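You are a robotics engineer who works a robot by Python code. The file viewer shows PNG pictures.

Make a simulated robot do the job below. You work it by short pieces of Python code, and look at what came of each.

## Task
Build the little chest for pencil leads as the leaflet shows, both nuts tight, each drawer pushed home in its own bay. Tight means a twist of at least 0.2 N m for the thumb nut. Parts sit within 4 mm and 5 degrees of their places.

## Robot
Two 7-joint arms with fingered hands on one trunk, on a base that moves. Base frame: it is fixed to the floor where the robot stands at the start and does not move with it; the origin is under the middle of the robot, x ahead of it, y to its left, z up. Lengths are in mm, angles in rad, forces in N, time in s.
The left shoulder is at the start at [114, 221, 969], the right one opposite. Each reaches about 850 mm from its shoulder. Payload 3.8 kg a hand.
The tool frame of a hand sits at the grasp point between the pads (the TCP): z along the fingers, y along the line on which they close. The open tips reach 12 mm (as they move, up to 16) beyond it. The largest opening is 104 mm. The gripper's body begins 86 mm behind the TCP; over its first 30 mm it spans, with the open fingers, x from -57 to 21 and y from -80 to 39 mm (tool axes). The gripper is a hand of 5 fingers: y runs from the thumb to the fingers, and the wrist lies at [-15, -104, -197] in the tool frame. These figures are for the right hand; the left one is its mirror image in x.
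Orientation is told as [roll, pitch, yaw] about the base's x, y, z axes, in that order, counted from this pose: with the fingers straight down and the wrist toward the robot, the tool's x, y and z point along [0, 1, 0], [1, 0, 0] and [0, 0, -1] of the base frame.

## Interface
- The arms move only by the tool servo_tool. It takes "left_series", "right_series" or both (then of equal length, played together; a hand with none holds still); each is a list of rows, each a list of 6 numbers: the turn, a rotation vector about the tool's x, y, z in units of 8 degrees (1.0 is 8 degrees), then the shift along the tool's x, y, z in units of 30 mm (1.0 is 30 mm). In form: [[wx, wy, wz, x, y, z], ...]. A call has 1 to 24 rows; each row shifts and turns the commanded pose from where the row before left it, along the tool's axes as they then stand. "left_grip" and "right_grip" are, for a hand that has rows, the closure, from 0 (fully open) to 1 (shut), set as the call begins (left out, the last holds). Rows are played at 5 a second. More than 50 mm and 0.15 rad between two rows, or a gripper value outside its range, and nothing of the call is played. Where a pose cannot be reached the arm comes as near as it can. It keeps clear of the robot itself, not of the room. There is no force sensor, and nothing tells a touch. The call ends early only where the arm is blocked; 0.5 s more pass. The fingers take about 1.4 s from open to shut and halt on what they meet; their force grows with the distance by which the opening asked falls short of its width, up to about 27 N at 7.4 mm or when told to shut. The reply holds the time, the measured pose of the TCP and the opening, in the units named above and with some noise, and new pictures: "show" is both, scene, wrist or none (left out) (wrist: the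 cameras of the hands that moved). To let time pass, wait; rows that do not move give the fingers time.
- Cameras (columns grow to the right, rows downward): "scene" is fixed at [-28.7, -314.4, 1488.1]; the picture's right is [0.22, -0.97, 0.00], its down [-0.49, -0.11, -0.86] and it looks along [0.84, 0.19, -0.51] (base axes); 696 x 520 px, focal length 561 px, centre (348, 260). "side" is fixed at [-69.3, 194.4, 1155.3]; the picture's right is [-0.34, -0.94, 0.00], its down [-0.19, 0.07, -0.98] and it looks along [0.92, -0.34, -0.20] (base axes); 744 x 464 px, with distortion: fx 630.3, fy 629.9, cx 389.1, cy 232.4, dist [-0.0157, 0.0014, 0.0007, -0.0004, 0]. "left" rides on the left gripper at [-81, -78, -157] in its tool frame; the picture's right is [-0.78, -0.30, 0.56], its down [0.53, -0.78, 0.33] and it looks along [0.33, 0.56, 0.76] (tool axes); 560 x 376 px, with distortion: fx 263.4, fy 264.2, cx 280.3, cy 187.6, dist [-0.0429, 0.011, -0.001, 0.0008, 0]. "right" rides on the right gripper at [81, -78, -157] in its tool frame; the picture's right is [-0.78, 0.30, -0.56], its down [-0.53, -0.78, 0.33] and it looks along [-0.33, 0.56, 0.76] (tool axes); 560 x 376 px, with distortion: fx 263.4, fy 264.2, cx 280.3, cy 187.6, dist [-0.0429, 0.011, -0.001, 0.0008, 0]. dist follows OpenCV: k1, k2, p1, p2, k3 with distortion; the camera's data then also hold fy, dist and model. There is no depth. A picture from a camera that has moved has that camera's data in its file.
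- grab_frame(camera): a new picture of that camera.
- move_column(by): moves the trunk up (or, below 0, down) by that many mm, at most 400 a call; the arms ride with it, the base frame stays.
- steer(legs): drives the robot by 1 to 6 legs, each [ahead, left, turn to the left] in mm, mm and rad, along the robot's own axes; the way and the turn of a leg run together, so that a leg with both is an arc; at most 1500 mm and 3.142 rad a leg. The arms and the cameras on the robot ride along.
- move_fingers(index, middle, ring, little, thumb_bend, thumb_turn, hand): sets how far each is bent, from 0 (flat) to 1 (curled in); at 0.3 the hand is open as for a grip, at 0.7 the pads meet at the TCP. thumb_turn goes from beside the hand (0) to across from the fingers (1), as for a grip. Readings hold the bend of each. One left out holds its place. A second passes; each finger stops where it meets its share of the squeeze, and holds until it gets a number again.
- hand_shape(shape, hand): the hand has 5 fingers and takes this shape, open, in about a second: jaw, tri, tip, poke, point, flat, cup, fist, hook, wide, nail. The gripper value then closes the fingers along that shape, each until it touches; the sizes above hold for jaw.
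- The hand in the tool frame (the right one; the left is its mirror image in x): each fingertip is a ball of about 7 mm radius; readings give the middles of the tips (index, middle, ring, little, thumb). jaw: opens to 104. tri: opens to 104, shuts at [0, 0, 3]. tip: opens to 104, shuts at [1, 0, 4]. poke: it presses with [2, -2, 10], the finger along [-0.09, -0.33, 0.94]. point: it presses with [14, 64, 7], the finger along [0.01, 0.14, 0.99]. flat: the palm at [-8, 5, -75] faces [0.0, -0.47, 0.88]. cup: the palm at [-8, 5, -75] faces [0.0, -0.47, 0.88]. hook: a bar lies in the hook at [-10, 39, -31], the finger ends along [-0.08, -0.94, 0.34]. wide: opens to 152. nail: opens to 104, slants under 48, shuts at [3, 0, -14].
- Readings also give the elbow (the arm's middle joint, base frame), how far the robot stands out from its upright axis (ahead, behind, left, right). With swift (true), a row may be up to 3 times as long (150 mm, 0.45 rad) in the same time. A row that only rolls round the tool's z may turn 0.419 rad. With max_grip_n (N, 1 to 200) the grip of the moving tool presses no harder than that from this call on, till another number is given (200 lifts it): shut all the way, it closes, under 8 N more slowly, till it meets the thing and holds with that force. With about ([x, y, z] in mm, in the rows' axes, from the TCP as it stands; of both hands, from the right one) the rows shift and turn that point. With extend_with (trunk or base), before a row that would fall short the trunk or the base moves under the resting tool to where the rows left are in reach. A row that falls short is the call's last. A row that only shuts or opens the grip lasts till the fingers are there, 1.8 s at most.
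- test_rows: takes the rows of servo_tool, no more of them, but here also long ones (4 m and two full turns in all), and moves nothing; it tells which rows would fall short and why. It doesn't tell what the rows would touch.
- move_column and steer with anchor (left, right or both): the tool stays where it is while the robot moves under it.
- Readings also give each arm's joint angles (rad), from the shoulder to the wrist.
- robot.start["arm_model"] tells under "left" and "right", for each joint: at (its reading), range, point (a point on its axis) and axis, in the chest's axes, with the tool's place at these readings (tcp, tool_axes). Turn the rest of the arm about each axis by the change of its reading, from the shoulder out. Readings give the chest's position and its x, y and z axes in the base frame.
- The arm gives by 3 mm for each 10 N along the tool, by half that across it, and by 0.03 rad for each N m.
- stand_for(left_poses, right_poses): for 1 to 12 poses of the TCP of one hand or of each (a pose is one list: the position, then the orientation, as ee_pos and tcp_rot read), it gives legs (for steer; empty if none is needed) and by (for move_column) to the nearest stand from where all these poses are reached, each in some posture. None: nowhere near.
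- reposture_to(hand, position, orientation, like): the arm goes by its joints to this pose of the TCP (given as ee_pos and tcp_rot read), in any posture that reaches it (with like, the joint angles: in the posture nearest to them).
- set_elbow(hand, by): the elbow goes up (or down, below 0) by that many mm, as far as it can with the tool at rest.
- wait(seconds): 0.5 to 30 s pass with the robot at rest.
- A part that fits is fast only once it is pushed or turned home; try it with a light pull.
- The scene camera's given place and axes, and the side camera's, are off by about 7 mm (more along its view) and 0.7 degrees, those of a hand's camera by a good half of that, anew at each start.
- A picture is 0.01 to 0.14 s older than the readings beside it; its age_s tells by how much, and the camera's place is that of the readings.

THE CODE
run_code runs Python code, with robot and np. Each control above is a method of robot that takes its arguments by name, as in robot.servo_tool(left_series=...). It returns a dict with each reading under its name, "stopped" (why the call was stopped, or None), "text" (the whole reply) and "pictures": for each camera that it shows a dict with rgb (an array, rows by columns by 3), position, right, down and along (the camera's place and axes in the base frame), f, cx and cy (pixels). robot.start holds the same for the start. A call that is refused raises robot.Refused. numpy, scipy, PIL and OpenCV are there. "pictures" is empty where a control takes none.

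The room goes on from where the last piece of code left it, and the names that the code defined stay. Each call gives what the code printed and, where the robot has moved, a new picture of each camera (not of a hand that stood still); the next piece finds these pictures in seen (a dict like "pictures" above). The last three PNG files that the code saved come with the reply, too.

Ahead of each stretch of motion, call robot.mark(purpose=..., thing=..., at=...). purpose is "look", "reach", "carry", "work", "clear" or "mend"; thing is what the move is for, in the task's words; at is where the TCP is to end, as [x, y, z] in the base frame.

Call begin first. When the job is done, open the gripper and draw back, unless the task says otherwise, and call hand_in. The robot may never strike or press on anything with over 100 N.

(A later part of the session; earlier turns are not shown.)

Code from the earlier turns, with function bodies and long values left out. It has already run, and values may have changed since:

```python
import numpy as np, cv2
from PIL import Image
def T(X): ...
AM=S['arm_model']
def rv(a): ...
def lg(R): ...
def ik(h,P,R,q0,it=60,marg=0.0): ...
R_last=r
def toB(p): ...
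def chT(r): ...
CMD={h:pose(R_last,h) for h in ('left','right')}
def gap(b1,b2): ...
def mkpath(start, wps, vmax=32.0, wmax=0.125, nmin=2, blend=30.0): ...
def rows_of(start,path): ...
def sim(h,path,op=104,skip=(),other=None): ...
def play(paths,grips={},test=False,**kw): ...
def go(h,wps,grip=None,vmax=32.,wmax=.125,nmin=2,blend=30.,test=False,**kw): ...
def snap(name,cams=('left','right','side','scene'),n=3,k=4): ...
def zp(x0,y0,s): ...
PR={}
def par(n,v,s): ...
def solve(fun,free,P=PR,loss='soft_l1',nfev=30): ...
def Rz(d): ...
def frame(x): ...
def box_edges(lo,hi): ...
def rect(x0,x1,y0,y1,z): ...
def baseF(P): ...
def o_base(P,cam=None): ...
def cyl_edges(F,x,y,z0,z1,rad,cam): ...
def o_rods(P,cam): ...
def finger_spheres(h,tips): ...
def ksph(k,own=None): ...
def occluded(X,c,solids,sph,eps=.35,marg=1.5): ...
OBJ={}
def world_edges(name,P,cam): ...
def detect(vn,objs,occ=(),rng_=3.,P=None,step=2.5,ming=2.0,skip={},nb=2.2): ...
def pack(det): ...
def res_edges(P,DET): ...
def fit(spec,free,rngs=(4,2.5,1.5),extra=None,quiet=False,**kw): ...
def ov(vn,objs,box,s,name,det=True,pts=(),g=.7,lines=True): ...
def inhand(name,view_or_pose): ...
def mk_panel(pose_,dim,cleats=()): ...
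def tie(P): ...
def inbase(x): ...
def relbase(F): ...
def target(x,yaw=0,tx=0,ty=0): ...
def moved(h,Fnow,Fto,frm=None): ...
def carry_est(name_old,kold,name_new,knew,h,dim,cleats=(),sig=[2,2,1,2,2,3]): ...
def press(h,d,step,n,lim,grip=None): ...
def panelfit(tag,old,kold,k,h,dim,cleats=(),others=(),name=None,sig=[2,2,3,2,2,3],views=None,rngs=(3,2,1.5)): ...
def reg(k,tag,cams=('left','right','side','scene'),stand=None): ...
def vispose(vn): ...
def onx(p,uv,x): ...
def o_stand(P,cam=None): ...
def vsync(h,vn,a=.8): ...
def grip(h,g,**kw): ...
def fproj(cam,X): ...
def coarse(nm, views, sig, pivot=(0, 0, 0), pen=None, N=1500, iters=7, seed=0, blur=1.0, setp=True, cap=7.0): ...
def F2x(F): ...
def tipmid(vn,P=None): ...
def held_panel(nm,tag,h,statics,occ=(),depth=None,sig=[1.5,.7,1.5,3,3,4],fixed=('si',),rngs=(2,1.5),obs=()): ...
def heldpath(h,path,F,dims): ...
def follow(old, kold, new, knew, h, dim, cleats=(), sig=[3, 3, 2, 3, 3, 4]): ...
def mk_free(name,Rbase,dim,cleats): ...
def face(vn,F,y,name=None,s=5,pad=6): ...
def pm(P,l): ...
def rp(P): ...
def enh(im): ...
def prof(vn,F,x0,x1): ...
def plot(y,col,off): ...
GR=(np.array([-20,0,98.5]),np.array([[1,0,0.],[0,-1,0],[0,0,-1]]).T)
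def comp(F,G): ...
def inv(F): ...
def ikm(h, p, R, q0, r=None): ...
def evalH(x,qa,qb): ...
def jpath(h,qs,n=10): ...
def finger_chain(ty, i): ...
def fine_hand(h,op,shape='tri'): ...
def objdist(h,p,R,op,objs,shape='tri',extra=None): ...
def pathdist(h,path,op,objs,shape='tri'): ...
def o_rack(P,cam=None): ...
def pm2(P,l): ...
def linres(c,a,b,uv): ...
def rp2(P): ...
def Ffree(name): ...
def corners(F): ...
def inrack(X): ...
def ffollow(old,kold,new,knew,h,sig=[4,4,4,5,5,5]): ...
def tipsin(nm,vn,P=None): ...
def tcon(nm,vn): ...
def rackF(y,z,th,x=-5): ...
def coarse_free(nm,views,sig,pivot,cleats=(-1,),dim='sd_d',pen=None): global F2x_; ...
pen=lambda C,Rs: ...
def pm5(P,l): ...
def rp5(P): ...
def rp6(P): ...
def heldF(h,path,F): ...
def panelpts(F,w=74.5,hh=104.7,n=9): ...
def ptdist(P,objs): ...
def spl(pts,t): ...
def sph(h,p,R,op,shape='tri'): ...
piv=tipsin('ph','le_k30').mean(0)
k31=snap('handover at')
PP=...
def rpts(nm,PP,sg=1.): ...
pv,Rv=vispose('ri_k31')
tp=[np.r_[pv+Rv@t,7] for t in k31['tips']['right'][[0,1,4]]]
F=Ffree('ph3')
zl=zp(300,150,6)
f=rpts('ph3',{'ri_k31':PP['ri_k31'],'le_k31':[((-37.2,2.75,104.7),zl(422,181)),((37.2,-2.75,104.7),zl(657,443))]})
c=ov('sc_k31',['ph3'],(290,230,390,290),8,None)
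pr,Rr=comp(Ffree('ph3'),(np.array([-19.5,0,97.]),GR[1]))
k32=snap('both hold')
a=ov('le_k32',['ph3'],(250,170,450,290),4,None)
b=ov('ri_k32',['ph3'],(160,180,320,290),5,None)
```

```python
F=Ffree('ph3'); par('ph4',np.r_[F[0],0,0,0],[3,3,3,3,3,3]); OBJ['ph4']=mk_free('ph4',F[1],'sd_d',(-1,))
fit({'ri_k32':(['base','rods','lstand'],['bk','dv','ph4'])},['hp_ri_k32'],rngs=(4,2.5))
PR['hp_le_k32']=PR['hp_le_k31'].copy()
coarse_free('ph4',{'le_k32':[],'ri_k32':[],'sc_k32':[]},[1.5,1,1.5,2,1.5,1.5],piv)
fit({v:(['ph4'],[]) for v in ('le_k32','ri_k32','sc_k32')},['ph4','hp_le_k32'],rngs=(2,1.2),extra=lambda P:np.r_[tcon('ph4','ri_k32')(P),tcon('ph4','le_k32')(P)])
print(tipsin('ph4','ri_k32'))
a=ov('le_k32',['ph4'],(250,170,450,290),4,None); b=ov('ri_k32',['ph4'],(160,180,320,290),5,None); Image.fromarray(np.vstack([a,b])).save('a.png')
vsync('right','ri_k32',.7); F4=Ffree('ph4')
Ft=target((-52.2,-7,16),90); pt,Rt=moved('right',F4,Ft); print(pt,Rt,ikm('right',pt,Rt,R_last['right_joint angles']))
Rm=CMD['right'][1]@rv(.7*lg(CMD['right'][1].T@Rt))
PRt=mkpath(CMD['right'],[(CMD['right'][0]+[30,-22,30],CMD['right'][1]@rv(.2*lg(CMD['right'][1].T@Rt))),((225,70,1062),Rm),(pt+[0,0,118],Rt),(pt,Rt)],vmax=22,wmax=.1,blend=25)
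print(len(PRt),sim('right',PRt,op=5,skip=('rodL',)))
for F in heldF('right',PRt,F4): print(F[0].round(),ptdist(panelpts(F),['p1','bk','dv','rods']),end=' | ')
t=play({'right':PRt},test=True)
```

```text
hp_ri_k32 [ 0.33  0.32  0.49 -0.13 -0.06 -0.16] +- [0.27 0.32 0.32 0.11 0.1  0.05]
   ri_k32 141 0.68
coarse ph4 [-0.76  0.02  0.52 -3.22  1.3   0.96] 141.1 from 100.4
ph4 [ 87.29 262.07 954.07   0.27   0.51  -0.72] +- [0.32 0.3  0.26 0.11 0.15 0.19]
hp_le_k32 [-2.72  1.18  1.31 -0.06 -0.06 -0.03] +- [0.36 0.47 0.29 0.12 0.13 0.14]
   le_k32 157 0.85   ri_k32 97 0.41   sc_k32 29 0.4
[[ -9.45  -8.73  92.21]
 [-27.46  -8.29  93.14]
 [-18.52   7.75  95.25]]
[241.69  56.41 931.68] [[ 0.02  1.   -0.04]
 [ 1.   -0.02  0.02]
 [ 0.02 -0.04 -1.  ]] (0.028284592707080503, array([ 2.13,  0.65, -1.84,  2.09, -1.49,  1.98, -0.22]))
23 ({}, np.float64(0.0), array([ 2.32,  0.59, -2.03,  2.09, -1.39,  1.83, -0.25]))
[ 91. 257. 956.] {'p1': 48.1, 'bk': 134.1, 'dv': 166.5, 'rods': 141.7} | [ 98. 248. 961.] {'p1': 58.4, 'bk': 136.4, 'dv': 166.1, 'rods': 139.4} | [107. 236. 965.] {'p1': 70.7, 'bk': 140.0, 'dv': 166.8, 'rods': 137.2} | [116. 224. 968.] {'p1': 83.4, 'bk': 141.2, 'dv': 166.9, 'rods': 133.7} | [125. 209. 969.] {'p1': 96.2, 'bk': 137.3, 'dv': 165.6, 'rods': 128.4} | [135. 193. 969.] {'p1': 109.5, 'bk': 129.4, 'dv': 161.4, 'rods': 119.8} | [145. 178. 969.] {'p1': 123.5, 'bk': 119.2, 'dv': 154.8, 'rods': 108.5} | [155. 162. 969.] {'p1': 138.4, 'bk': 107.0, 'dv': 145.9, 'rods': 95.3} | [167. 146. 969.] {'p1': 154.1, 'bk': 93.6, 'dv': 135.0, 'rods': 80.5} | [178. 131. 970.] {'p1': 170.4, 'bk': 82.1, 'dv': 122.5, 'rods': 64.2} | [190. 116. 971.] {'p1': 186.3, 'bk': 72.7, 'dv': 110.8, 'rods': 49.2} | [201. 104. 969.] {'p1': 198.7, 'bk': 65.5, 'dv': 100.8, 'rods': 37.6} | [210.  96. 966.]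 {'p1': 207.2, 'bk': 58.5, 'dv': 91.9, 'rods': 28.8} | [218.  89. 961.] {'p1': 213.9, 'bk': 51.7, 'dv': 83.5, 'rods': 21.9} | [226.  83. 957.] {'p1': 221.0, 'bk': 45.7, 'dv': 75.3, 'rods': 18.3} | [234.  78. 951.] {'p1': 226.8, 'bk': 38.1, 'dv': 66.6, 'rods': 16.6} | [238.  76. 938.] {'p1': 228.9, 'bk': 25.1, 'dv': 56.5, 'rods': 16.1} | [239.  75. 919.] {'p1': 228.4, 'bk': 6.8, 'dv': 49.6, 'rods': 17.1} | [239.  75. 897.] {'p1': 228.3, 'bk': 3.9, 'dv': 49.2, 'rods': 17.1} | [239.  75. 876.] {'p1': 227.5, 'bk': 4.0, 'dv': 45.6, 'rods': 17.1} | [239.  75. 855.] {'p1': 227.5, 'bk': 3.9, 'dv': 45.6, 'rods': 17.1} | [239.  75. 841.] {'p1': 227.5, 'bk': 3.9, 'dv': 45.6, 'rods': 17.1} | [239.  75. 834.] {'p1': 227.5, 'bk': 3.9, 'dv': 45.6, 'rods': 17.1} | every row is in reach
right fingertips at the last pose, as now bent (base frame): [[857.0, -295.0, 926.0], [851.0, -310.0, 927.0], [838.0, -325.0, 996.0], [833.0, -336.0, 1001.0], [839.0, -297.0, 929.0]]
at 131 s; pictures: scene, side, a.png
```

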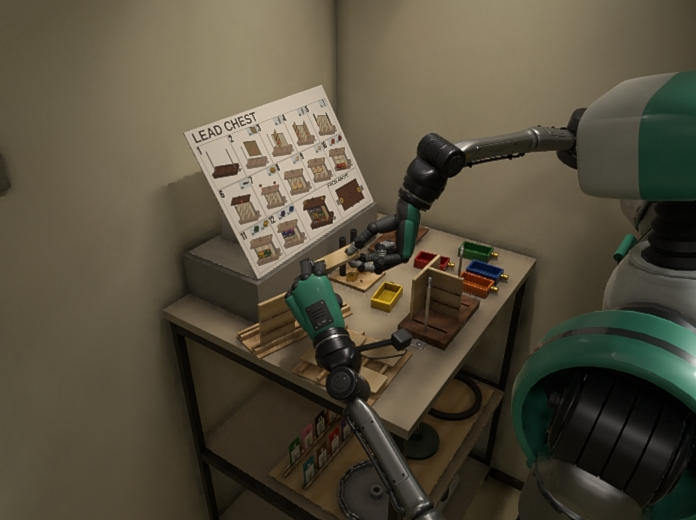

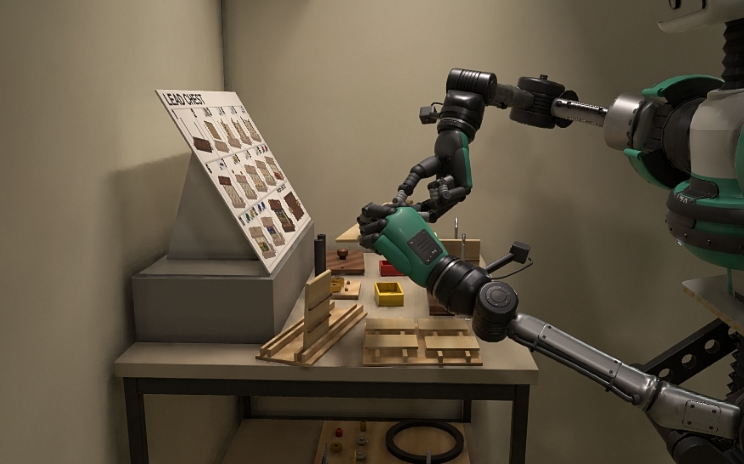

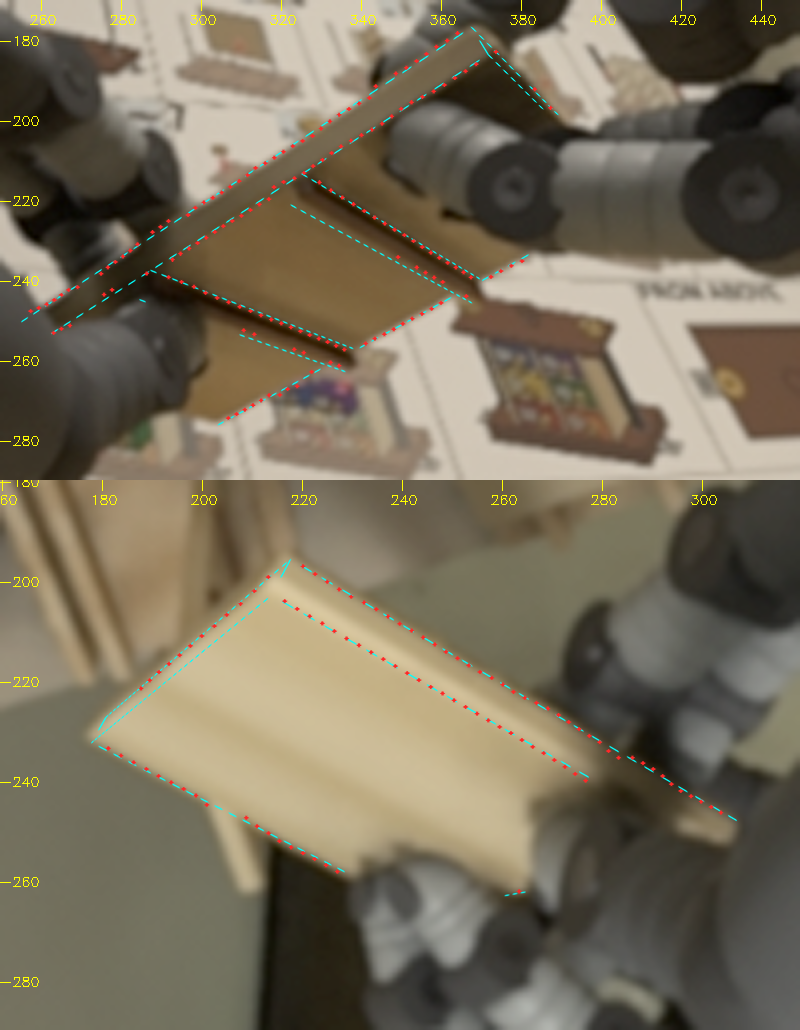

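```python
print(AM['right']['lo'],AM['right']['hi'],AM['left']['lo'],AM['left']['hi'])
par('p1',PR['p1'],[3,3,.7,3,.5,2])
fit({'le_k30':(['p1'],[]),'sc_k29':(['p1'],[]),'si_k30':(['p1'],[]),'si_k29':(['p1'],[])},['p1'],rngs=(2.5,1.5))
a=ov('le_k30',['p1'],(160,290,290,376),5,None); b=ov('sc_k29',['p1'],(235,275,325,360),7,None); c=ov('si_k30',['p1'],(280,260,360,370),7,None)
def hs(*ims):
    H=max(i.shape[0] for i in ims); return np.hstack([np.pad(i,((0,H-i.shape[0]),(0,0),(0,0))) for i in ims])
def vs(*ims):
    W=max(i.shape[1] for i in ims); return np.vstack([np.pad(i,((0,0),(0,W-i.shape[1]),(0,0))) for i in ims])
def sv(im,n='a.png'): Image.fromarray(im).save(n)
sv(hs(a,b,c))
sv(hs(ov('ri_k31',['rack'],(100,50,250,230),4,None),ov('sc_k29',['rack'],(225,275,335,370),7,None)),'b.png')
```

```text
[-1.15 -0.4  -2.57  0.03 -2.86 -2.01 -3.  ] [2.97 2.57 2.57 2.51 2.86 2.01 3.  ] [-1.15 -0.4  -2.57  0.03 -2.86 -2.01 -3.  ] [2.97 2.57 2.57 2.51 2.86 2.01 3.  ]
p1 [ 54.27 304.3  807.04   3.36  -0.23 -17.95] +- [0.51 0.18 0.14 0.18 0.22 0.18]
   le_k30 44 1.0   sc_k29 65 0.81   si_k30 124 0.97   si_k29 122 0.88
at 131 s; pictures: a.png, b.png
```

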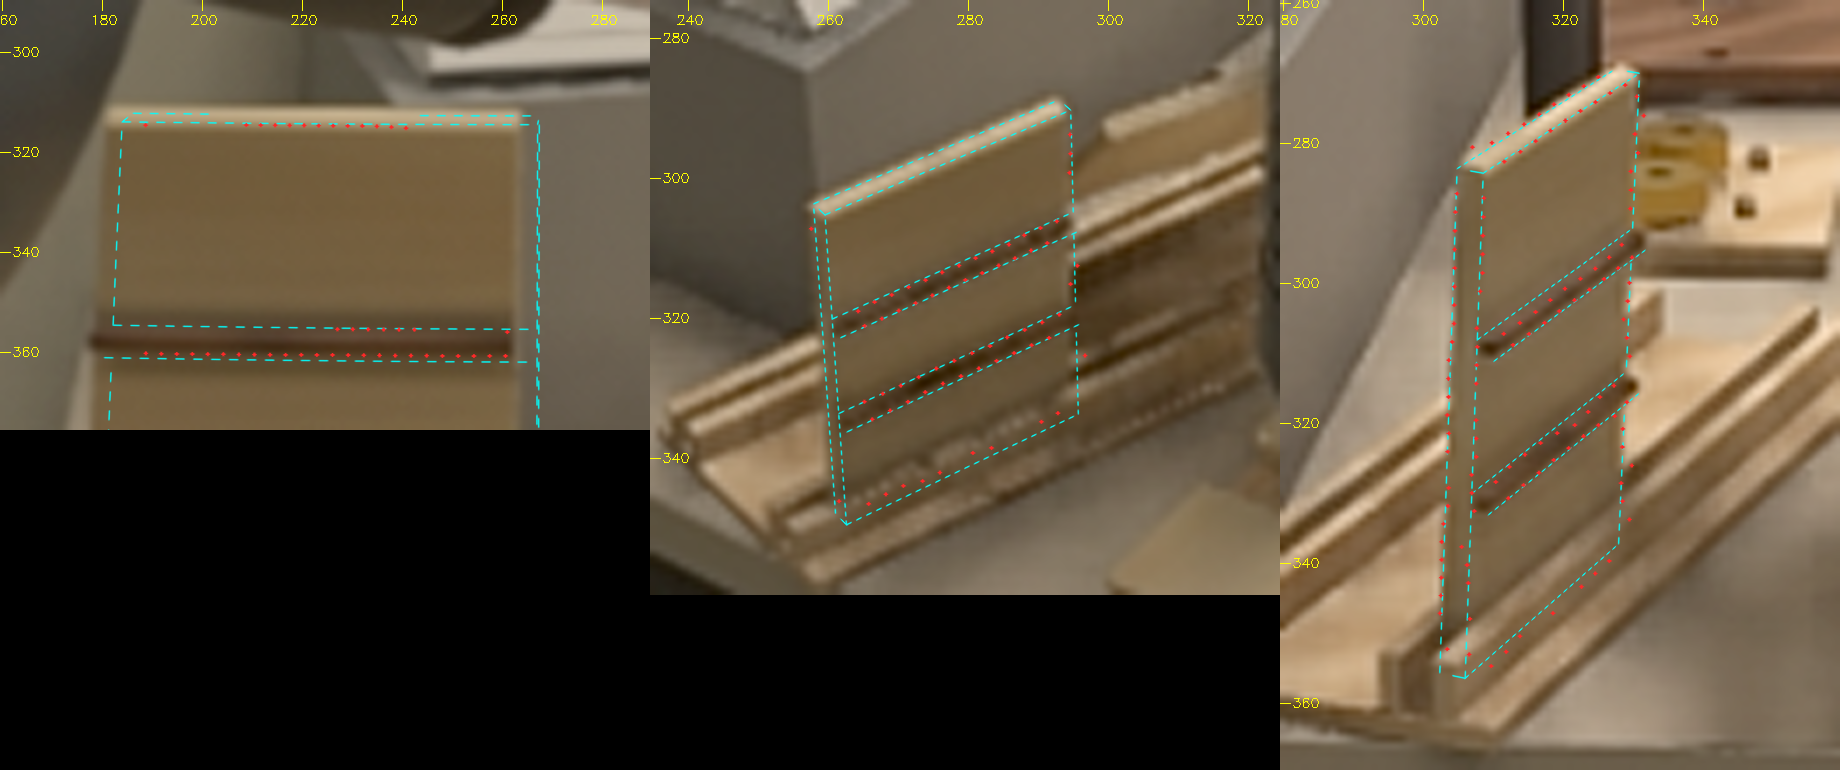

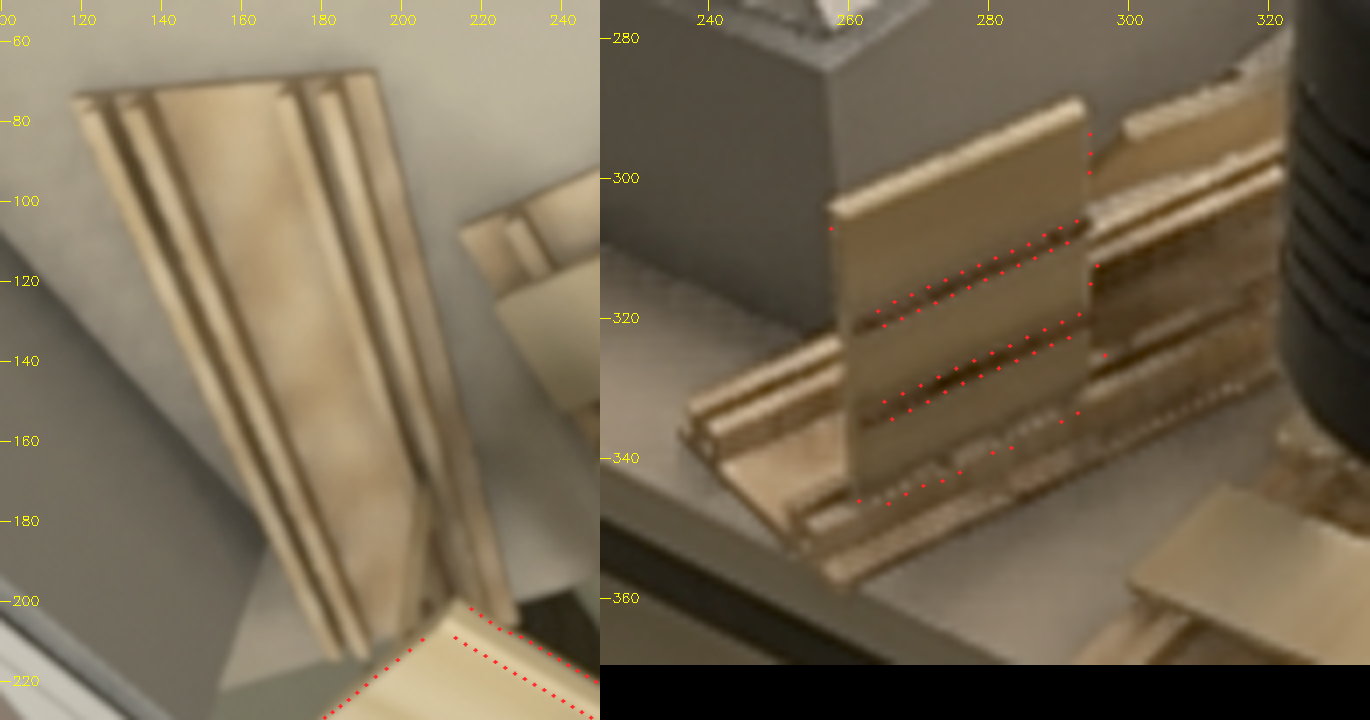

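```python
PR['hp_le_k30']=np.r_[-1.5,.8,1.4,0,0,0]
coarse('p1',{'le_k30':[],'sc_k29':[],'si_k30':[]},[3,1.5,.7,1.5,.3,1.5],(0,0,50))
fit({'le_k30':(['p1'],[]),'sc_k29':(['p1'],[]),'si_k30':(['p1'],[])},['p1'],rngs=(2,1.5))
GL1=(np.array([-23.,0,97.5]),np.array([[-1.,0,0],[0,1,0],[0,0,-1]]))
pg1,Rg1=comp(frame(PR['p1']),GL1); print(pg1,Rg1)
pL,RL=CMD['left']
pre1=pg1-Rg1[:,2]*40
Pback=mkpath(CMD['left'],[(pL-RL[:,2]*42,RL)],vmax=14)
PL=mkpath(CMD['left'],[(pL-RL[:,2]*50,RL),((25,245,1000),RL@rv(.5*lg(RL.T@Rg1))),(pre1+[0,-8,30],Rg1),(pre1,Rg1)],vmax=24,wmax=.11,blend=22)
Ft=target((-52.2,-14,20),90); pt,Rt=moved('right',F4,Ft)
Rm=CMD['right'][1]@rv(.75*lg(CMD['right'][1].T@Rt))
PRt=mkpath(CMD['right'],[(CMD['right'][0]+[30,-22,30],CMD['right'][1]@rv(.2*lg(CMD['right'][1].T@Rt))),((228,60,1066),Rm),(pt+[0,0,112],Rt),(pt,Rt)],vmax=22,wmax=.1,blend=25)
PRt=[CMD['right']]*3+PRt
n=max(len(PL),len(PRt)); A_=PL+[PL[-1]]*(n-len(PL)); B_=PRt+[PRt[-1]]*(n-len(PRt)); print(len(PL),len(PRt))
print(sim('left',PL,op=40,skip=('rack',)),pathdist('left',PL,40,['p1']))
print([round(gap(sph('left',*a,40),sph('right',*b,5))) for a,b in zip(A_,B_)])
print([round(gap((panelpts(F,n=15),np.full(15*18,2.8)),sph('left',*a,40))) for F,a in zip(heldF('right',B_,F4),A_)])
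idx=np.linspace(0,n-1,24).round().astype(int)
t=robot.test_rows(left_series=rows_of(CMD['left'],[A_[i] for i in idx]),right_series=rows_of(CMD['right'],[B_[i] for i in idx[:-1]]+[moved('right',F4,target((-52.2,-3,-12),90))])); print(t['text'])
```

```text
coarse p1 [-4.03 -0.8   1.33  0.98 -0.06  1.31] 118.6 from 100.7
p1 [ 51.41 305.73 808.52   5.24  -0.67 -17.78] +- [0.33 0.22 0.13 0.2  0.21 0.25]
   le_k30 58 1.18   sc_k29 70 0.67   si_k30 119 1.18
[ 25.72 304.64 905.34] [[-0.95  0.3   0.04]
 [ 0.31  0.95  0.08]
 [-0.01  0.09 -1.  ]]
18 25
({'table': 54, 'stand': 63, 'leaflet': 69}, np.float64(0.662), array([ 2.51,  0.27, -2.56,  1.57,  1.77, -0.42,  0.93])) {'p1': (30.6, 17)}
[45, 51, 59, 71, 87, 105, 125, 146, 149, 148, 144, 135, 129, 128, 128, 132, 124, 112, 95, 79, 65, 54, 46, 44, 43]
[15, 18, 28, 31, 27, 33, 50, 73, 99, 125, 149, 150, 155, 161, 160, 156, 155, 156, 159, 166, 175, 187, 200, 209, 214]
every row is in reach
left fingertips at the last pose, as now bent (base frame): [[743.0, 4.0, 943.0], [729.0, 16.0, 943.0], [705.0, 12.0, 1011.0], [694.0, 18.0, 1016.0], [725.0, -3.0, 943.0]]
right fingertips at the last pose, as now bent (base frame): [[859.0, -291.0, 898.0], [853.0, -307.0, 899.0], [840.0, -321.0, 968.0], [834.0, -332.0, 973.0], [841.0, -294.0, 901.0]]
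at 131 s; pictures: scene, side
```

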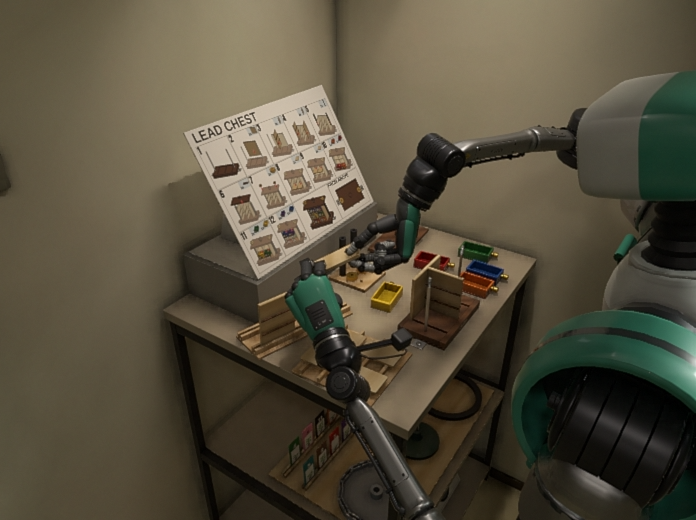

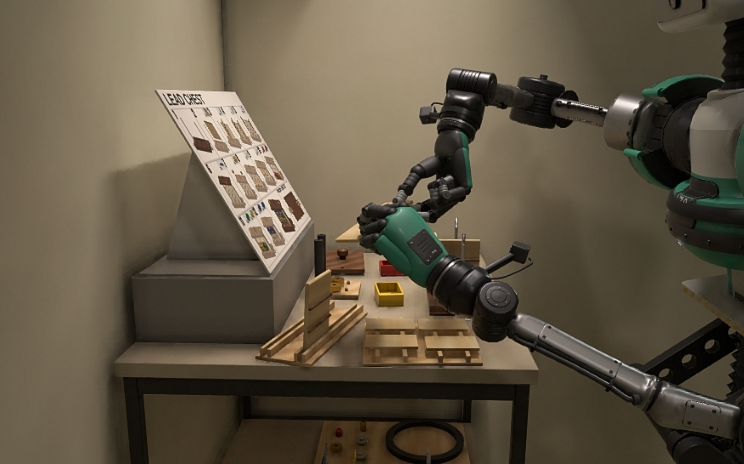

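```python
def simq(h,path,q=None,sub=3):
    c0,Rc=chT(R_last); q=np.array(R_last[h+'_joint angles'] if q is None else q); out=[]; prev=CMD[h]
    for p,R in path:
        for t in np.linspace(0,1,sub+1)[1:]:
            pp=prev[0]+(p-prev[0])*t; RR=prev[1]@rv(lg(prev[1].T@R)*t)
            q,e=ik(h,Rc.T@(pp-c0),Rc.T@RR,q)
        prev=(p,R); out.append(np.r_[q,e])
    return np.array(out)
print(simq('left',PL).round(2))
qg=ikm('left',pre1,Rg1,[1.8,0,-1.6,1.3,1.64,-1.47,.3]); print(qg)
pgR,RgR=comp(target((52.2,-3,-10),-90),GL1); print(pgR,ikm('left',pgR,RgR,qg[1]))
qL0=np.array(R_last['left_joint angles']); JP=jpath('left',[qL0,qg[1]],10)
for p,R in JP: print(p.round(),R[:,2].round(2),R[:,1].round(2))
```

```text
[[ 0.26  0.21 -0.34  1.93  2.39 -0.17 -1.59  0.  ]
 [ 0.22  0.26 -0.32  1.99  2.41 -0.16 -1.57  0.  ]
 [ 0.21  0.36 -0.33  2.05  2.43 -0.09 -1.52  0.  ]
 [ 0.3   0.55 -0.41  2.1   2.48  0.07 -1.45  0.  ]
 [ 0.47  0.75 -0.56  2.13  2.62  0.24 -1.41  0.  ]
 [ 0.67  0.9  -0.72  2.15  2.81  0.37 -1.45  0.  ]
 [ 1.13  1.06 -1.15  2.16  2.86  0.48 -1.24  0.  ]
 [ 1.96  1.05 -1.97  2.14  2.86  0.56 -0.88  0.  ]
 [ 2.49  0.8  -2.5   2.12  2.86  0.57 -0.51  0.  ]
 [ 2.65  0.63 -2.57  2.08  2.86  0.51 -0.39  0.22]
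 [ 2.76  0.46 -2.57  2.06  2.86  0.43 -0.26  0.45]
 [ 2.84  0.31 -2.57  2.03  2.86  0.32 -0.1   0.59]
 [ 2.87  0.19 -2.57  1.96  2.86  0.19  0.03  0.65]
 [ 2.87  0.11 -2.57  1.88  2.86  0.04  0.12  0.66]
 [ 2.61  0.33 -2.57  1.67  1.69 -0.38  1.03  0.  ]
 [ 2.55  0.31 -2.53  1.6   1.77 -0.45  0.92  0.  ]
 [ 2.52  0.29 -2.53  1.58  1.76 -0.45  0.92  0.  ]
 [ 2.5   0.28 -2.54  1.57  1.75 -0.43  0.94  0.  ]]
(0.9423483826929369, array([ 1.86,  0.62, -1.62,  1.57,  1.14, -1.02,  0.83]))
[343.92 101.05 905.41] (0.2654335073292627, array([ 1.74, -0.14, -1.55,  1.15,  1.73, -0.96, -0.32]))
[ 147.  198. 1012.] [ 0.9   0.41 -0.12] [-0.06  0.4   0.92]
[ 197.  165. 1027.] [ 0.96  0.21 -0.18] [0.1  0.37 0.92]
[ 232.  136. 1022.] [ 0.95  0.03 -0.31] [0.29 0.34 0.89]
[ 250.  117. 1002.] [ 0.87 -0.1  -0.48] [0.48 0.33 0.81]
[251. 113. 973.] [ 0.74 -0.17 -0.65] [0.66 0.34 0.67]
[235. 127. 943.] [ 0.58 -0.18 -0.79] [0.78 0.39 0.49]
[203. 158. 920.] [ 0.42 -0.15 -0.89] [0.81 0.5  0.3 ]
[155. 201. 910.] [ 0.27 -0.09 -0.96] [0.74 0.66 0.14]
[ 95. 251. 918.] [ 0.14 -0.02 -0.99] [0.56 0.82 0.07]
[ 24. 301. 945.] [ 0.04  0.08 -1.  ] [0.3  0.95 0.09]
at 131 s; pictures: none, as the robot has not moved
```

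```python
JP0=[CMD['left']]+JP[:-1]+[(pre1,Rg1)]; ts=np.linspace(0,1,11)
P_=spl([(0,pL-RL[:,2]*45),(.35,(28,225,1005)),(.75,(22,290,985)),(1,pre1)],ts)
PL=mkpath(CMD['left'],[(P_[i],JP0[i][1]) for i in range(11)],vmax=22,wmax=.1,blend=18)
n=max(len(PL),len(PRt)); A_=PL+[PL[-1]]*(n-len(PL)); B_=PRt+[PRt[-1]]*(n-len(PRt)); print(len(PL),len(PRt))
print(simq('left',PL).round(2)[::2])
print(sim('left',PL,op=40,skip=('rack',)),pathdist('left',PL,40,['p1']))
print([round(gap(sph('left',*a,40),sph('right',*b,5))) for a,b in zip(A_,B_)])
print([round(gap((panelpts(F,n=15),np.full(15*18,2.8)),sph('left',*a,40))) for F,a in zip(heldF('right',B_,F4),A_)])
idx=np.linspace(0,n-1,24).round().astype(int)
t=robot.test_rows(left_series=rows_of(CMD['left'],[A_[i] for i in idx]),right_series=rows_of(CMD['right'],[B_[i] for i in idx])); print(t['text'])
```

```text
30 25
[[ 0.26  0.21 -0.34  1.93  2.39 -0.17 -1.59  0.  ]
 [ 0.21  0.31 -0.29  2.01  2.43 -0.2  -1.54  0.  ]
 [ 0.31  0.41 -0.29  1.91  2.5  -0.4  -1.45  0.  ]
 [ 0.47  0.51 -0.33  1.77  2.54 -0.59 -1.34  0.  ]
 [ 0.65  0.59 -0.42  1.63  2.54 -0.77 -1.22  0.  ]
 [ 0.85  0.63 -0.53  1.49  2.5  -0.93 -1.1   0.  ]
 [ 1.04  0.64 -0.65  1.36  2.41 -1.06 -0.98  0.  ]
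 [ 1.21  0.63 -0.77  1.25  2.29 -1.14 -0.86  0.  ]
 [ 1.36  0.61 -0.88  1.18  2.16 -1.18 -0.73  0.  ]
 [ 1.46  0.6  -0.98  1.17  2.02 -1.16 -0.57  0.  ]
 [ 1.54  0.61 -1.08  1.23  1.87 -1.12 -0.36  0.  ]
 [ 1.61  0.63 -1.18  1.32  1.69 -1.07 -0.11  0.  ]
 [ 1.66  0.64 -1.28  1.41  1.49 -1.04  0.17  0.  ]
 [ 1.69  0.64 -1.36  1.5   1.27 -1.05  0.48  0.  ]
 [ 1.71  0.62 -1.41  1.56  1.08 -1.1   0.72  0.  ]]
({'table': 53, 'stand': 63, 'leaflet': 69}, np.float64(0.0), array([ 1.74,  0.62, -1.46,  1.57,  1.06, -1.1 ,  0.78])) {'p1': (30.6, 29)}
[45, 50, 56, 66, 79, 92, 107, 121, 136, 152, 168, 185, 204, 224, 241, 255, 255, 241, 228, 203, 181, 161, 144, 127, 110, 92, 74, 58, 48, 43]
[15, 17, 27, 29, 27, 29, 41, 61, 84, 110, 135, 151, 167, 184, 201, 216, 230, 242, 251, 256, 260, 264, 268, 272, 276, 267, 249, 232, 220, 214]
every row is in reach
left fingertips at the last pose, as now bent (base frame): [[743.0, 5.0, 943.0], [729.0, 16.0, 943.0], [705.0, 12.0, 1011.0], [694.0, 19.0, 1016.0], [725.0, -3.0, 943.0]]
right fingertips at the last pose, as now bent (base frame): [[855.0, -302.0, 931.0], [849.0, -318.0, 931.0], [836.0, -332.0, 1000.0], [831.0, -343.0, 1005.0], [837.0, -304.0, 933.0]]
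at 131 s; pictures: scene, side
```

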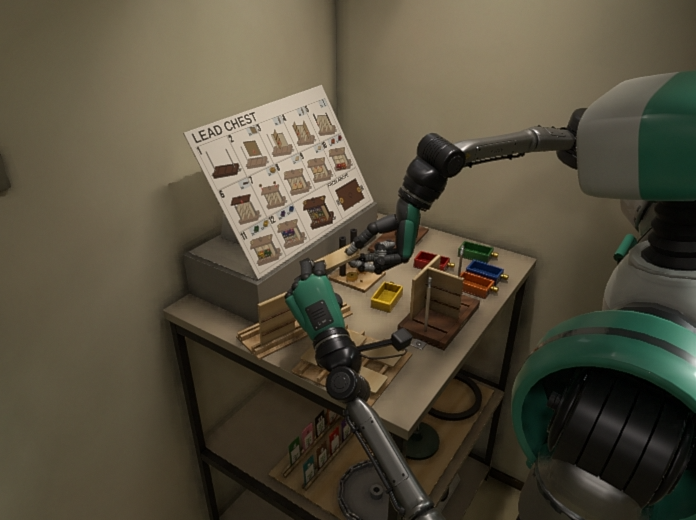

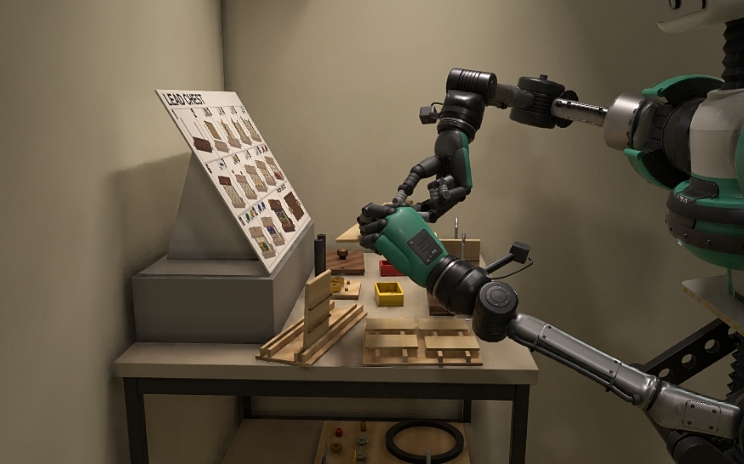

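```python
robot.mark(purpose='carry',thing='left side panel',at=toB(pt))
r=grip('left',.65)
tr=np.array(r['right_fingertips'])[[0,1,4]]; print(tr)
assert tr[0,1]-tr[2,1]>14.5
r=play({'left':A_,'right':B_})
k33=snap('left side hover'); reg(k33,'k33'); print(k33['tips']['right'])
```

```text
grip 36.9 [ -9.3  24.9   4.5   8.4  24.6   3.9  -0.3 -26.    3. ] 
[[ 9.2  6.6  5.2]
 [-8.8  6.3  4. ]
 [ 0.  -9.9  2.7]]
left t 140.7 pos [ 22.59 299.37 947.9 ] err [-1.58 -1.94  2.73] rot err deg [ 0.27 -0.23 -0.03] w 37.4 q [1.635, 0.613, -1.309, 1.585, 0.993, -1.175, 0.738] elbow [-283.45  -14.27 1076.7 ] chest [  68.08 -321.73 1108.5 ]  
right t 140.7 pos [241.48  48.86 935.3 ] err [-0.13 -0.55 -0.38] rot err deg [-0.03  0.42  0.12] w 0.7 q [2.459, 0.548, -2.136, 2.121, -1.299, 1.735, -0.258] elbow [ 430.06  -83.16 1257.2 ] chest [  68.08 -321.73 1108.5 ]  
[[  9.6   6.2   3.3]
 [ -8.8   5.8   3.3]
 [-24.8  -3.8 -65.3]
 [-37.   -4.8 -69.9]
 [  1.1  -9.5   2.7]]
at 142 s; pictures: scene, right, left, side
```

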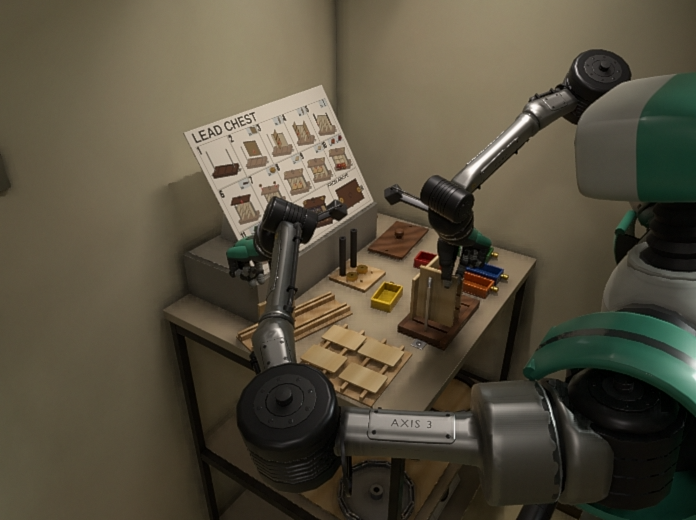

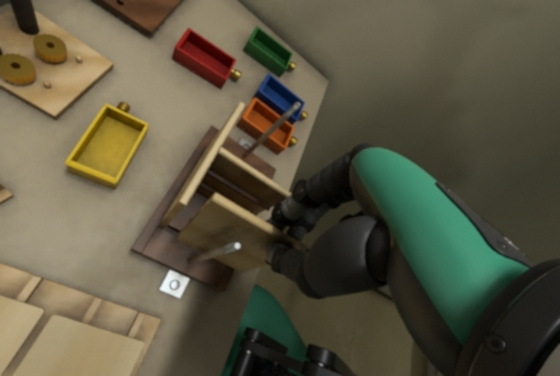

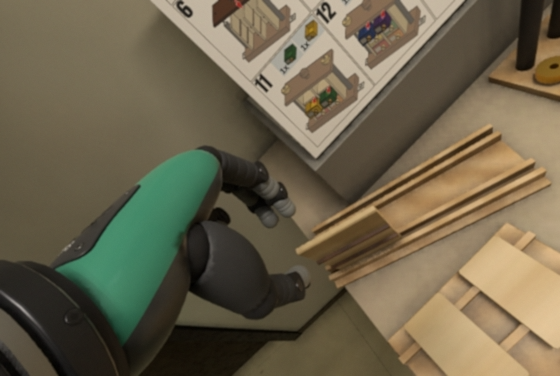

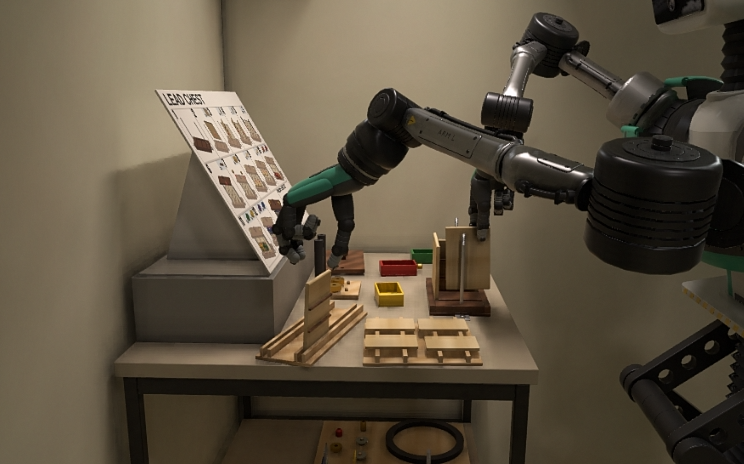

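```python
par('pl1',F2x(target((-52.2,-14,20),90)),[3,3,2,3,3,4]); OBJ['pl1']=mk_panel('pl1','sd_d',(-1,))
held_panel('pl1','k33','right',['base','rods','bk','dv'],fixed=('si','sc'),sig=[2,1,2,4,4,4])
a=ov('ri_k33',['pl1','base','rods','bk','dv'],(125,95,325,300),4,None); b=ov('si_k33',['pl1','base','rods'],(420,205,505,325),7,None); c=ov('sc_k33',['pl1','base'],(390,240,490,355),7,None)
sv(hs(a,b)); sv(c,'b.png')
```

```text
coarse pl1 [ 2.2   0.6   2.35  3.39  1.49 -1.06] 118.4 from 95.2
pl1 [230.63  68.06 841.29   4.53   1.4   89.18] +- [0.24 0.29 0.3  0.15 0.23 0.26]
hp_ri_k33 [-0.99  0.15  1.59  0.1  -0.07 -0.09] +- [0.16 0.09 0.22 0.06 0.07 0.05]
   ri_k33 501 0.58   si_k33 32 0.43   sc_k33 24 0.42
REL (array([-60.73, -14.24,  23.38]), array([ 4.53,  1.4 , 89.86])) pinch at [-15.67  -1.    92.79] hand-cmd [-1.16 -0.3   1.21] [0.07 0.35 0.03]
at 142 s; pictures: a.png, b.png
```

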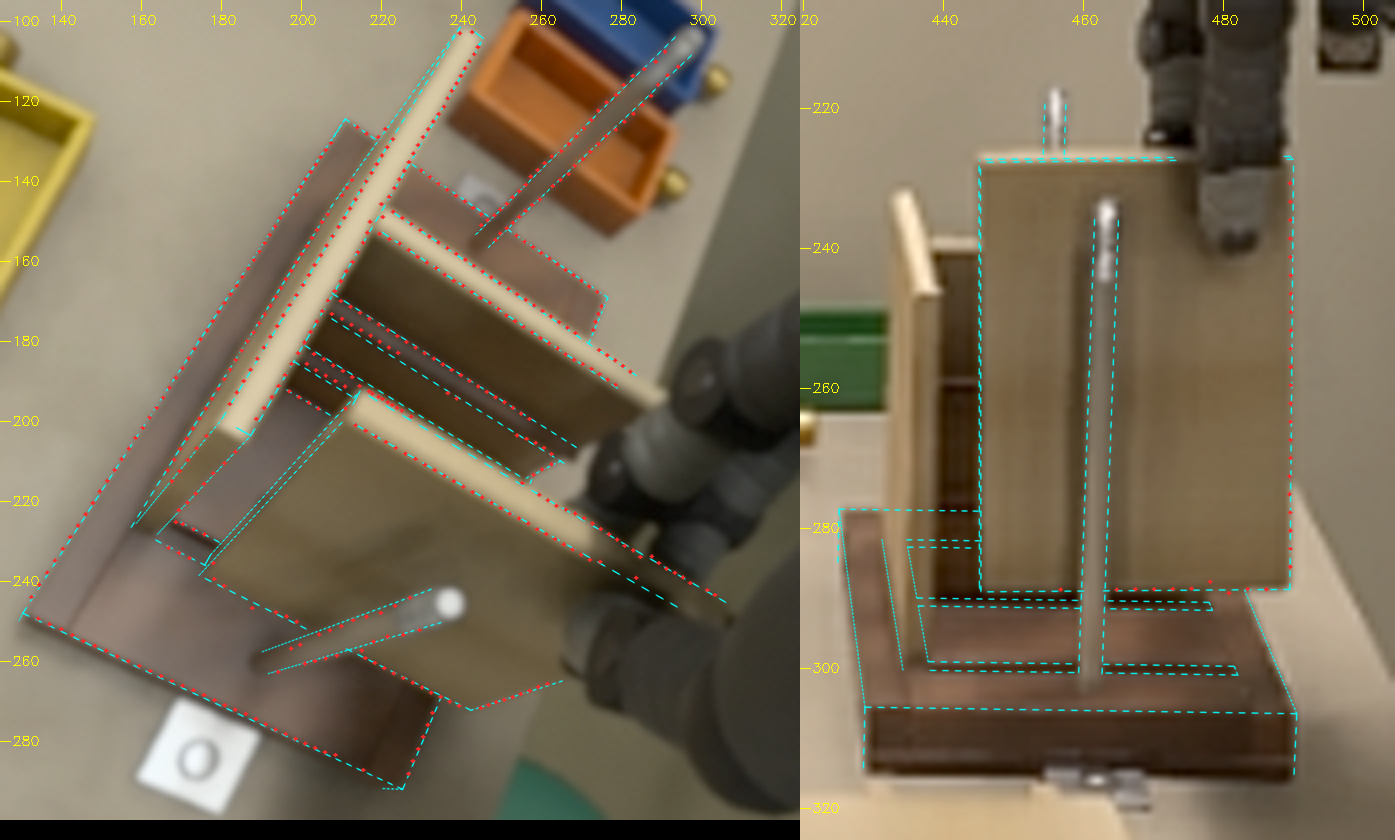

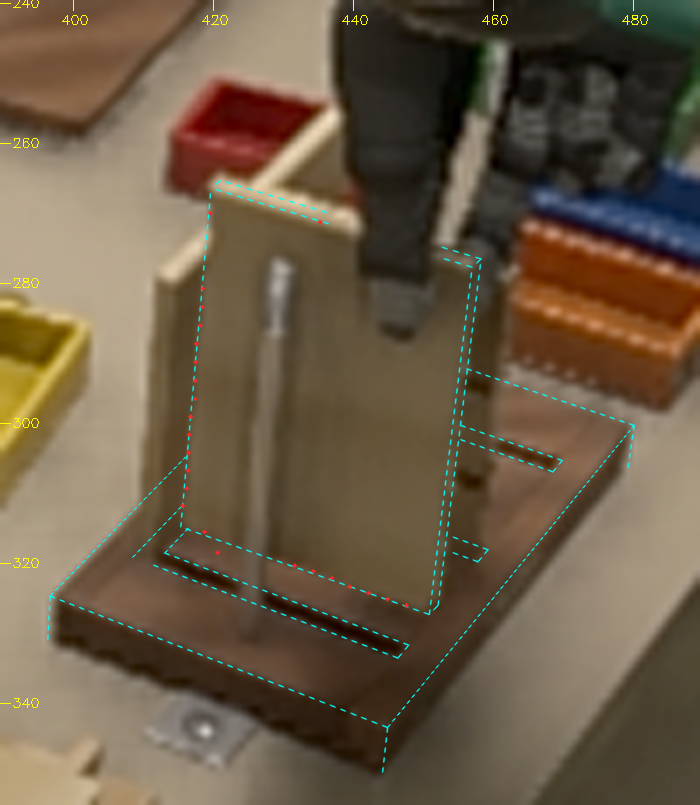

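```python
vsync('right','ri_k33',1.)
pt,Rt=moved('right',frame(PR['pl1']),target((-52.2,-3.6,4),90))
robot.mark(purpose='carry',thing='left side panel',at=toB(pt))
r=go('right',[(pt+[0,-3,8],Rt),(pt,Rt)],vmax=8,wmax=.04,blend=4)
k34=snap('left side low'); reg(k34,'k34')
par('pl2',F2x(target((-52.2,-3.6,4),90)),[2,2,1.5,2,2,2]); OBJ['pl2']=mk_panel('pl2','sd_d',(-1,))
held_panel('pl2','k34','right',['base','rods','bk','dv'],fixed=('si','sc'),sig=[1,.7,1,1.5,1.5,1.5])
a=ov('ri_k34',['pl2','base','rods','bk','dv'],(125,105,325,310),4,None); b=ov('si_k34',['pl2','base','rods'],(420,205,505,325),7,None)
sv(hs(a,b))
```

```text
right t 143.6 pos [241.6   55.96 917.8 ] err [ 0.03 -1.47  0.27] rot err deg [-0.21  0.   -0.13] w 0.7 q [2.412, 0.464, -2.169, 2.086, -1.346, 1.74, -0.209] elbow [ 409.78  -69.17 1248.9 ] chest [  67.96 -321.67 1108.5 ]  
coarse pl2 [-0.47 -0.37 -0.5   0.09  1.46 -2.69] 108.8 from 93.2
pl2 [238.94  76.52 821.77   0.69   1.35  87.1 ] +- [0.29 0.37 0.53 0.19 0.35 0.26]
hp_ri_k34 [-0.26  1.53 -0.03  0.06  0.13 -0.05] +- [0.16 0.09 0.2  0.06 0.08 0.05]
   ri_k34 493 0.48   si_k34 21 0.3   sc_k34 4 1.03
REL (array([-52.5 ,  -5.69,   3.86]), array([ 0.69,  1.35, 87.74])) pinch at [-16.97  -0.06  91.45] hand-cmd [-0.17  0.08  0.21] [-0.15  0.13 -0.17]
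at 145 s; pictures: scene, right, side, a.png
```

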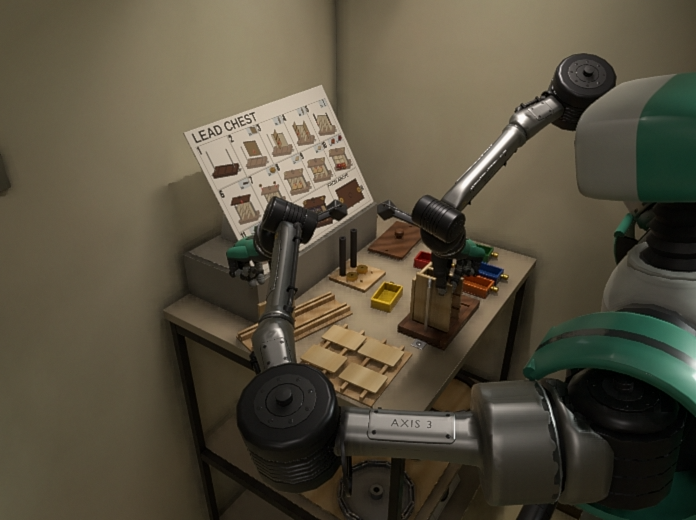

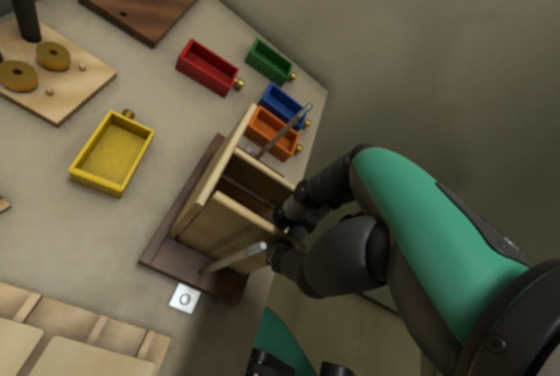

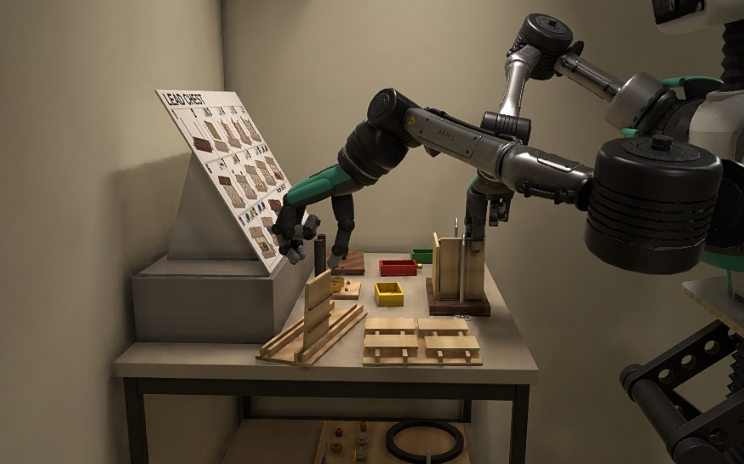

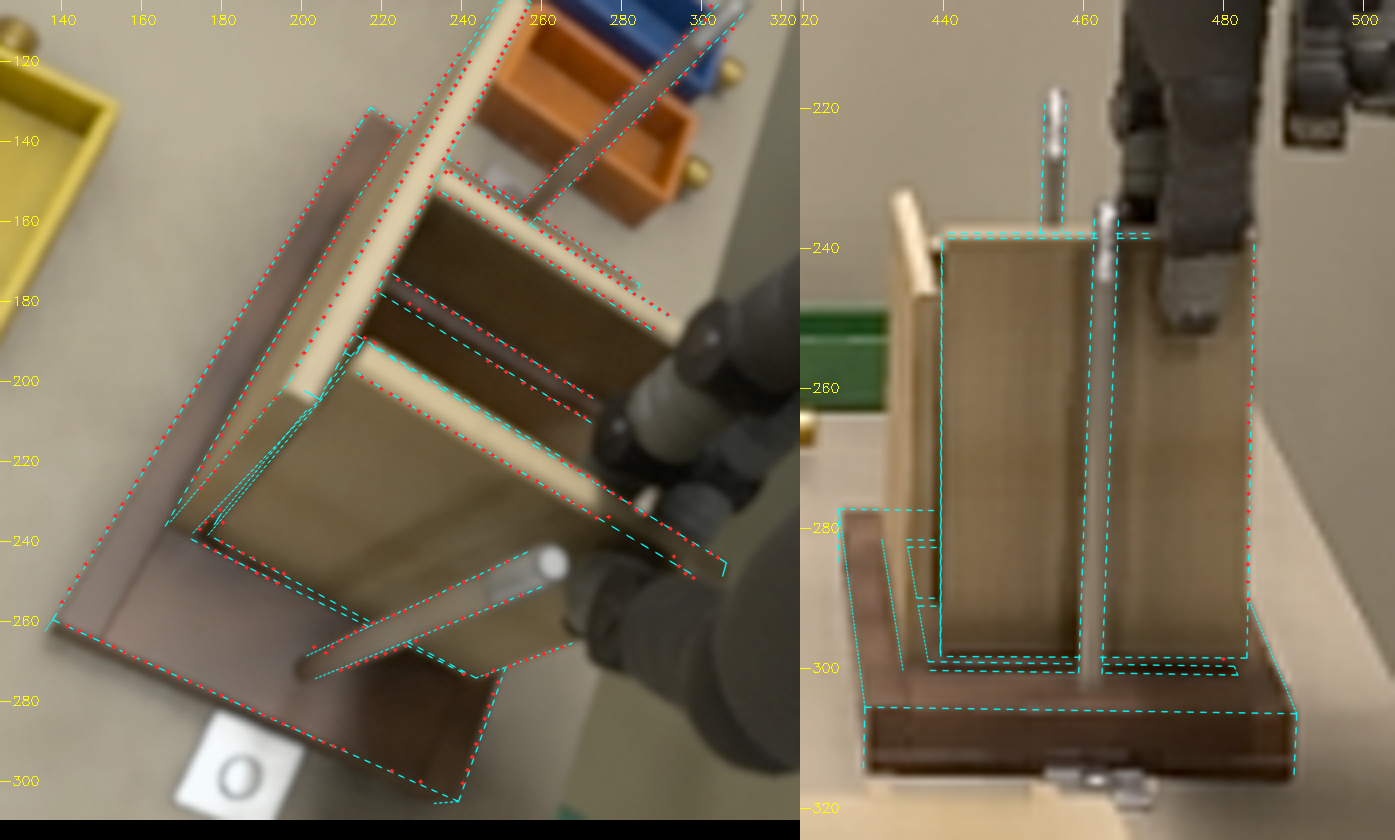

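```python
vsync('right','ri_k34',1.)
Fp=frame(PR['pl2'])
w1=moved('right',Fp,target((-52.2,-3.0,2.5),90)); w2=moved('right',Fp,target((-52.2,-3.0,-3.5),90))
robot.mark(purpose='carry',thing='left side panel',at=toB(w2[0]))
r=play({'right':[w1,w1,(w1[0]*.5+w2[0]*.5,w2[1]),w2]})
k35=snap('left side entered'); reg(k35,'k35')
par('pl3',F2x(target((-52.2,-3.0,-3.5),90)),[2,2,2.5,2,2,2]); OBJ['pl3']=mk_panel('pl3','sd_d',(-1,))
held_panel('pl3','k35','right',['base','rods','bk','dv'],fixed=('si','sc'),sig=[1,.7,2,1.5,1.5,1.5])
a=ov('ri_k35',['pl3','base','rods','bk','dv'],(125,105,325,310),4,None,lines=False,det=False); b=ov('si_k35',['pl3','base','rods'],(420,205,505,325),7,None)
sv(hs(a,b))
```

```text
right t 146.2 pos [240.87  57.07 908.1 ] err [-0.45 -0.99 -1.84] rot err deg [ 0.17 -0.26  0.01] w 1.0 q [2.405, 0.452, -2.183, 2.112, -1.395, 1.723, -0.194] elbow [ 404.28  -68.45 1248.5 ] chest [  68.01 -321.54 1108.5 ]  
coarse pl3 [ 0.39 -0.52 -1.34 -0.58  0.6  -0.51] 77.1 from 72.4
pl3 [240.34  79.04 815.14  -0.84   0.7   89.33] +- [0.69 0.5  0.71 0.45 0.31 0.32]
hp_ri_k35 [ 0.5   1.53  1.34  0.07 -0.01 -0.1 ] +- [0.16 0.07 0.18 0.06 0.09 0.05]
   ri_k35 487 0.46   si_k35 23 0.47   sc_k35 2 0.19
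REL (array([-51.13,  -3.15,  -2.77]), array([-0.84,  0.69, 89.95])) pinch at [-17.34  -0.46  90.19] hand-cmd [ 0.11  0.55 -0.33] [ 0.24 -0.26 -0.09]
at 148 s; pictures: scene, right, side, a.png
```

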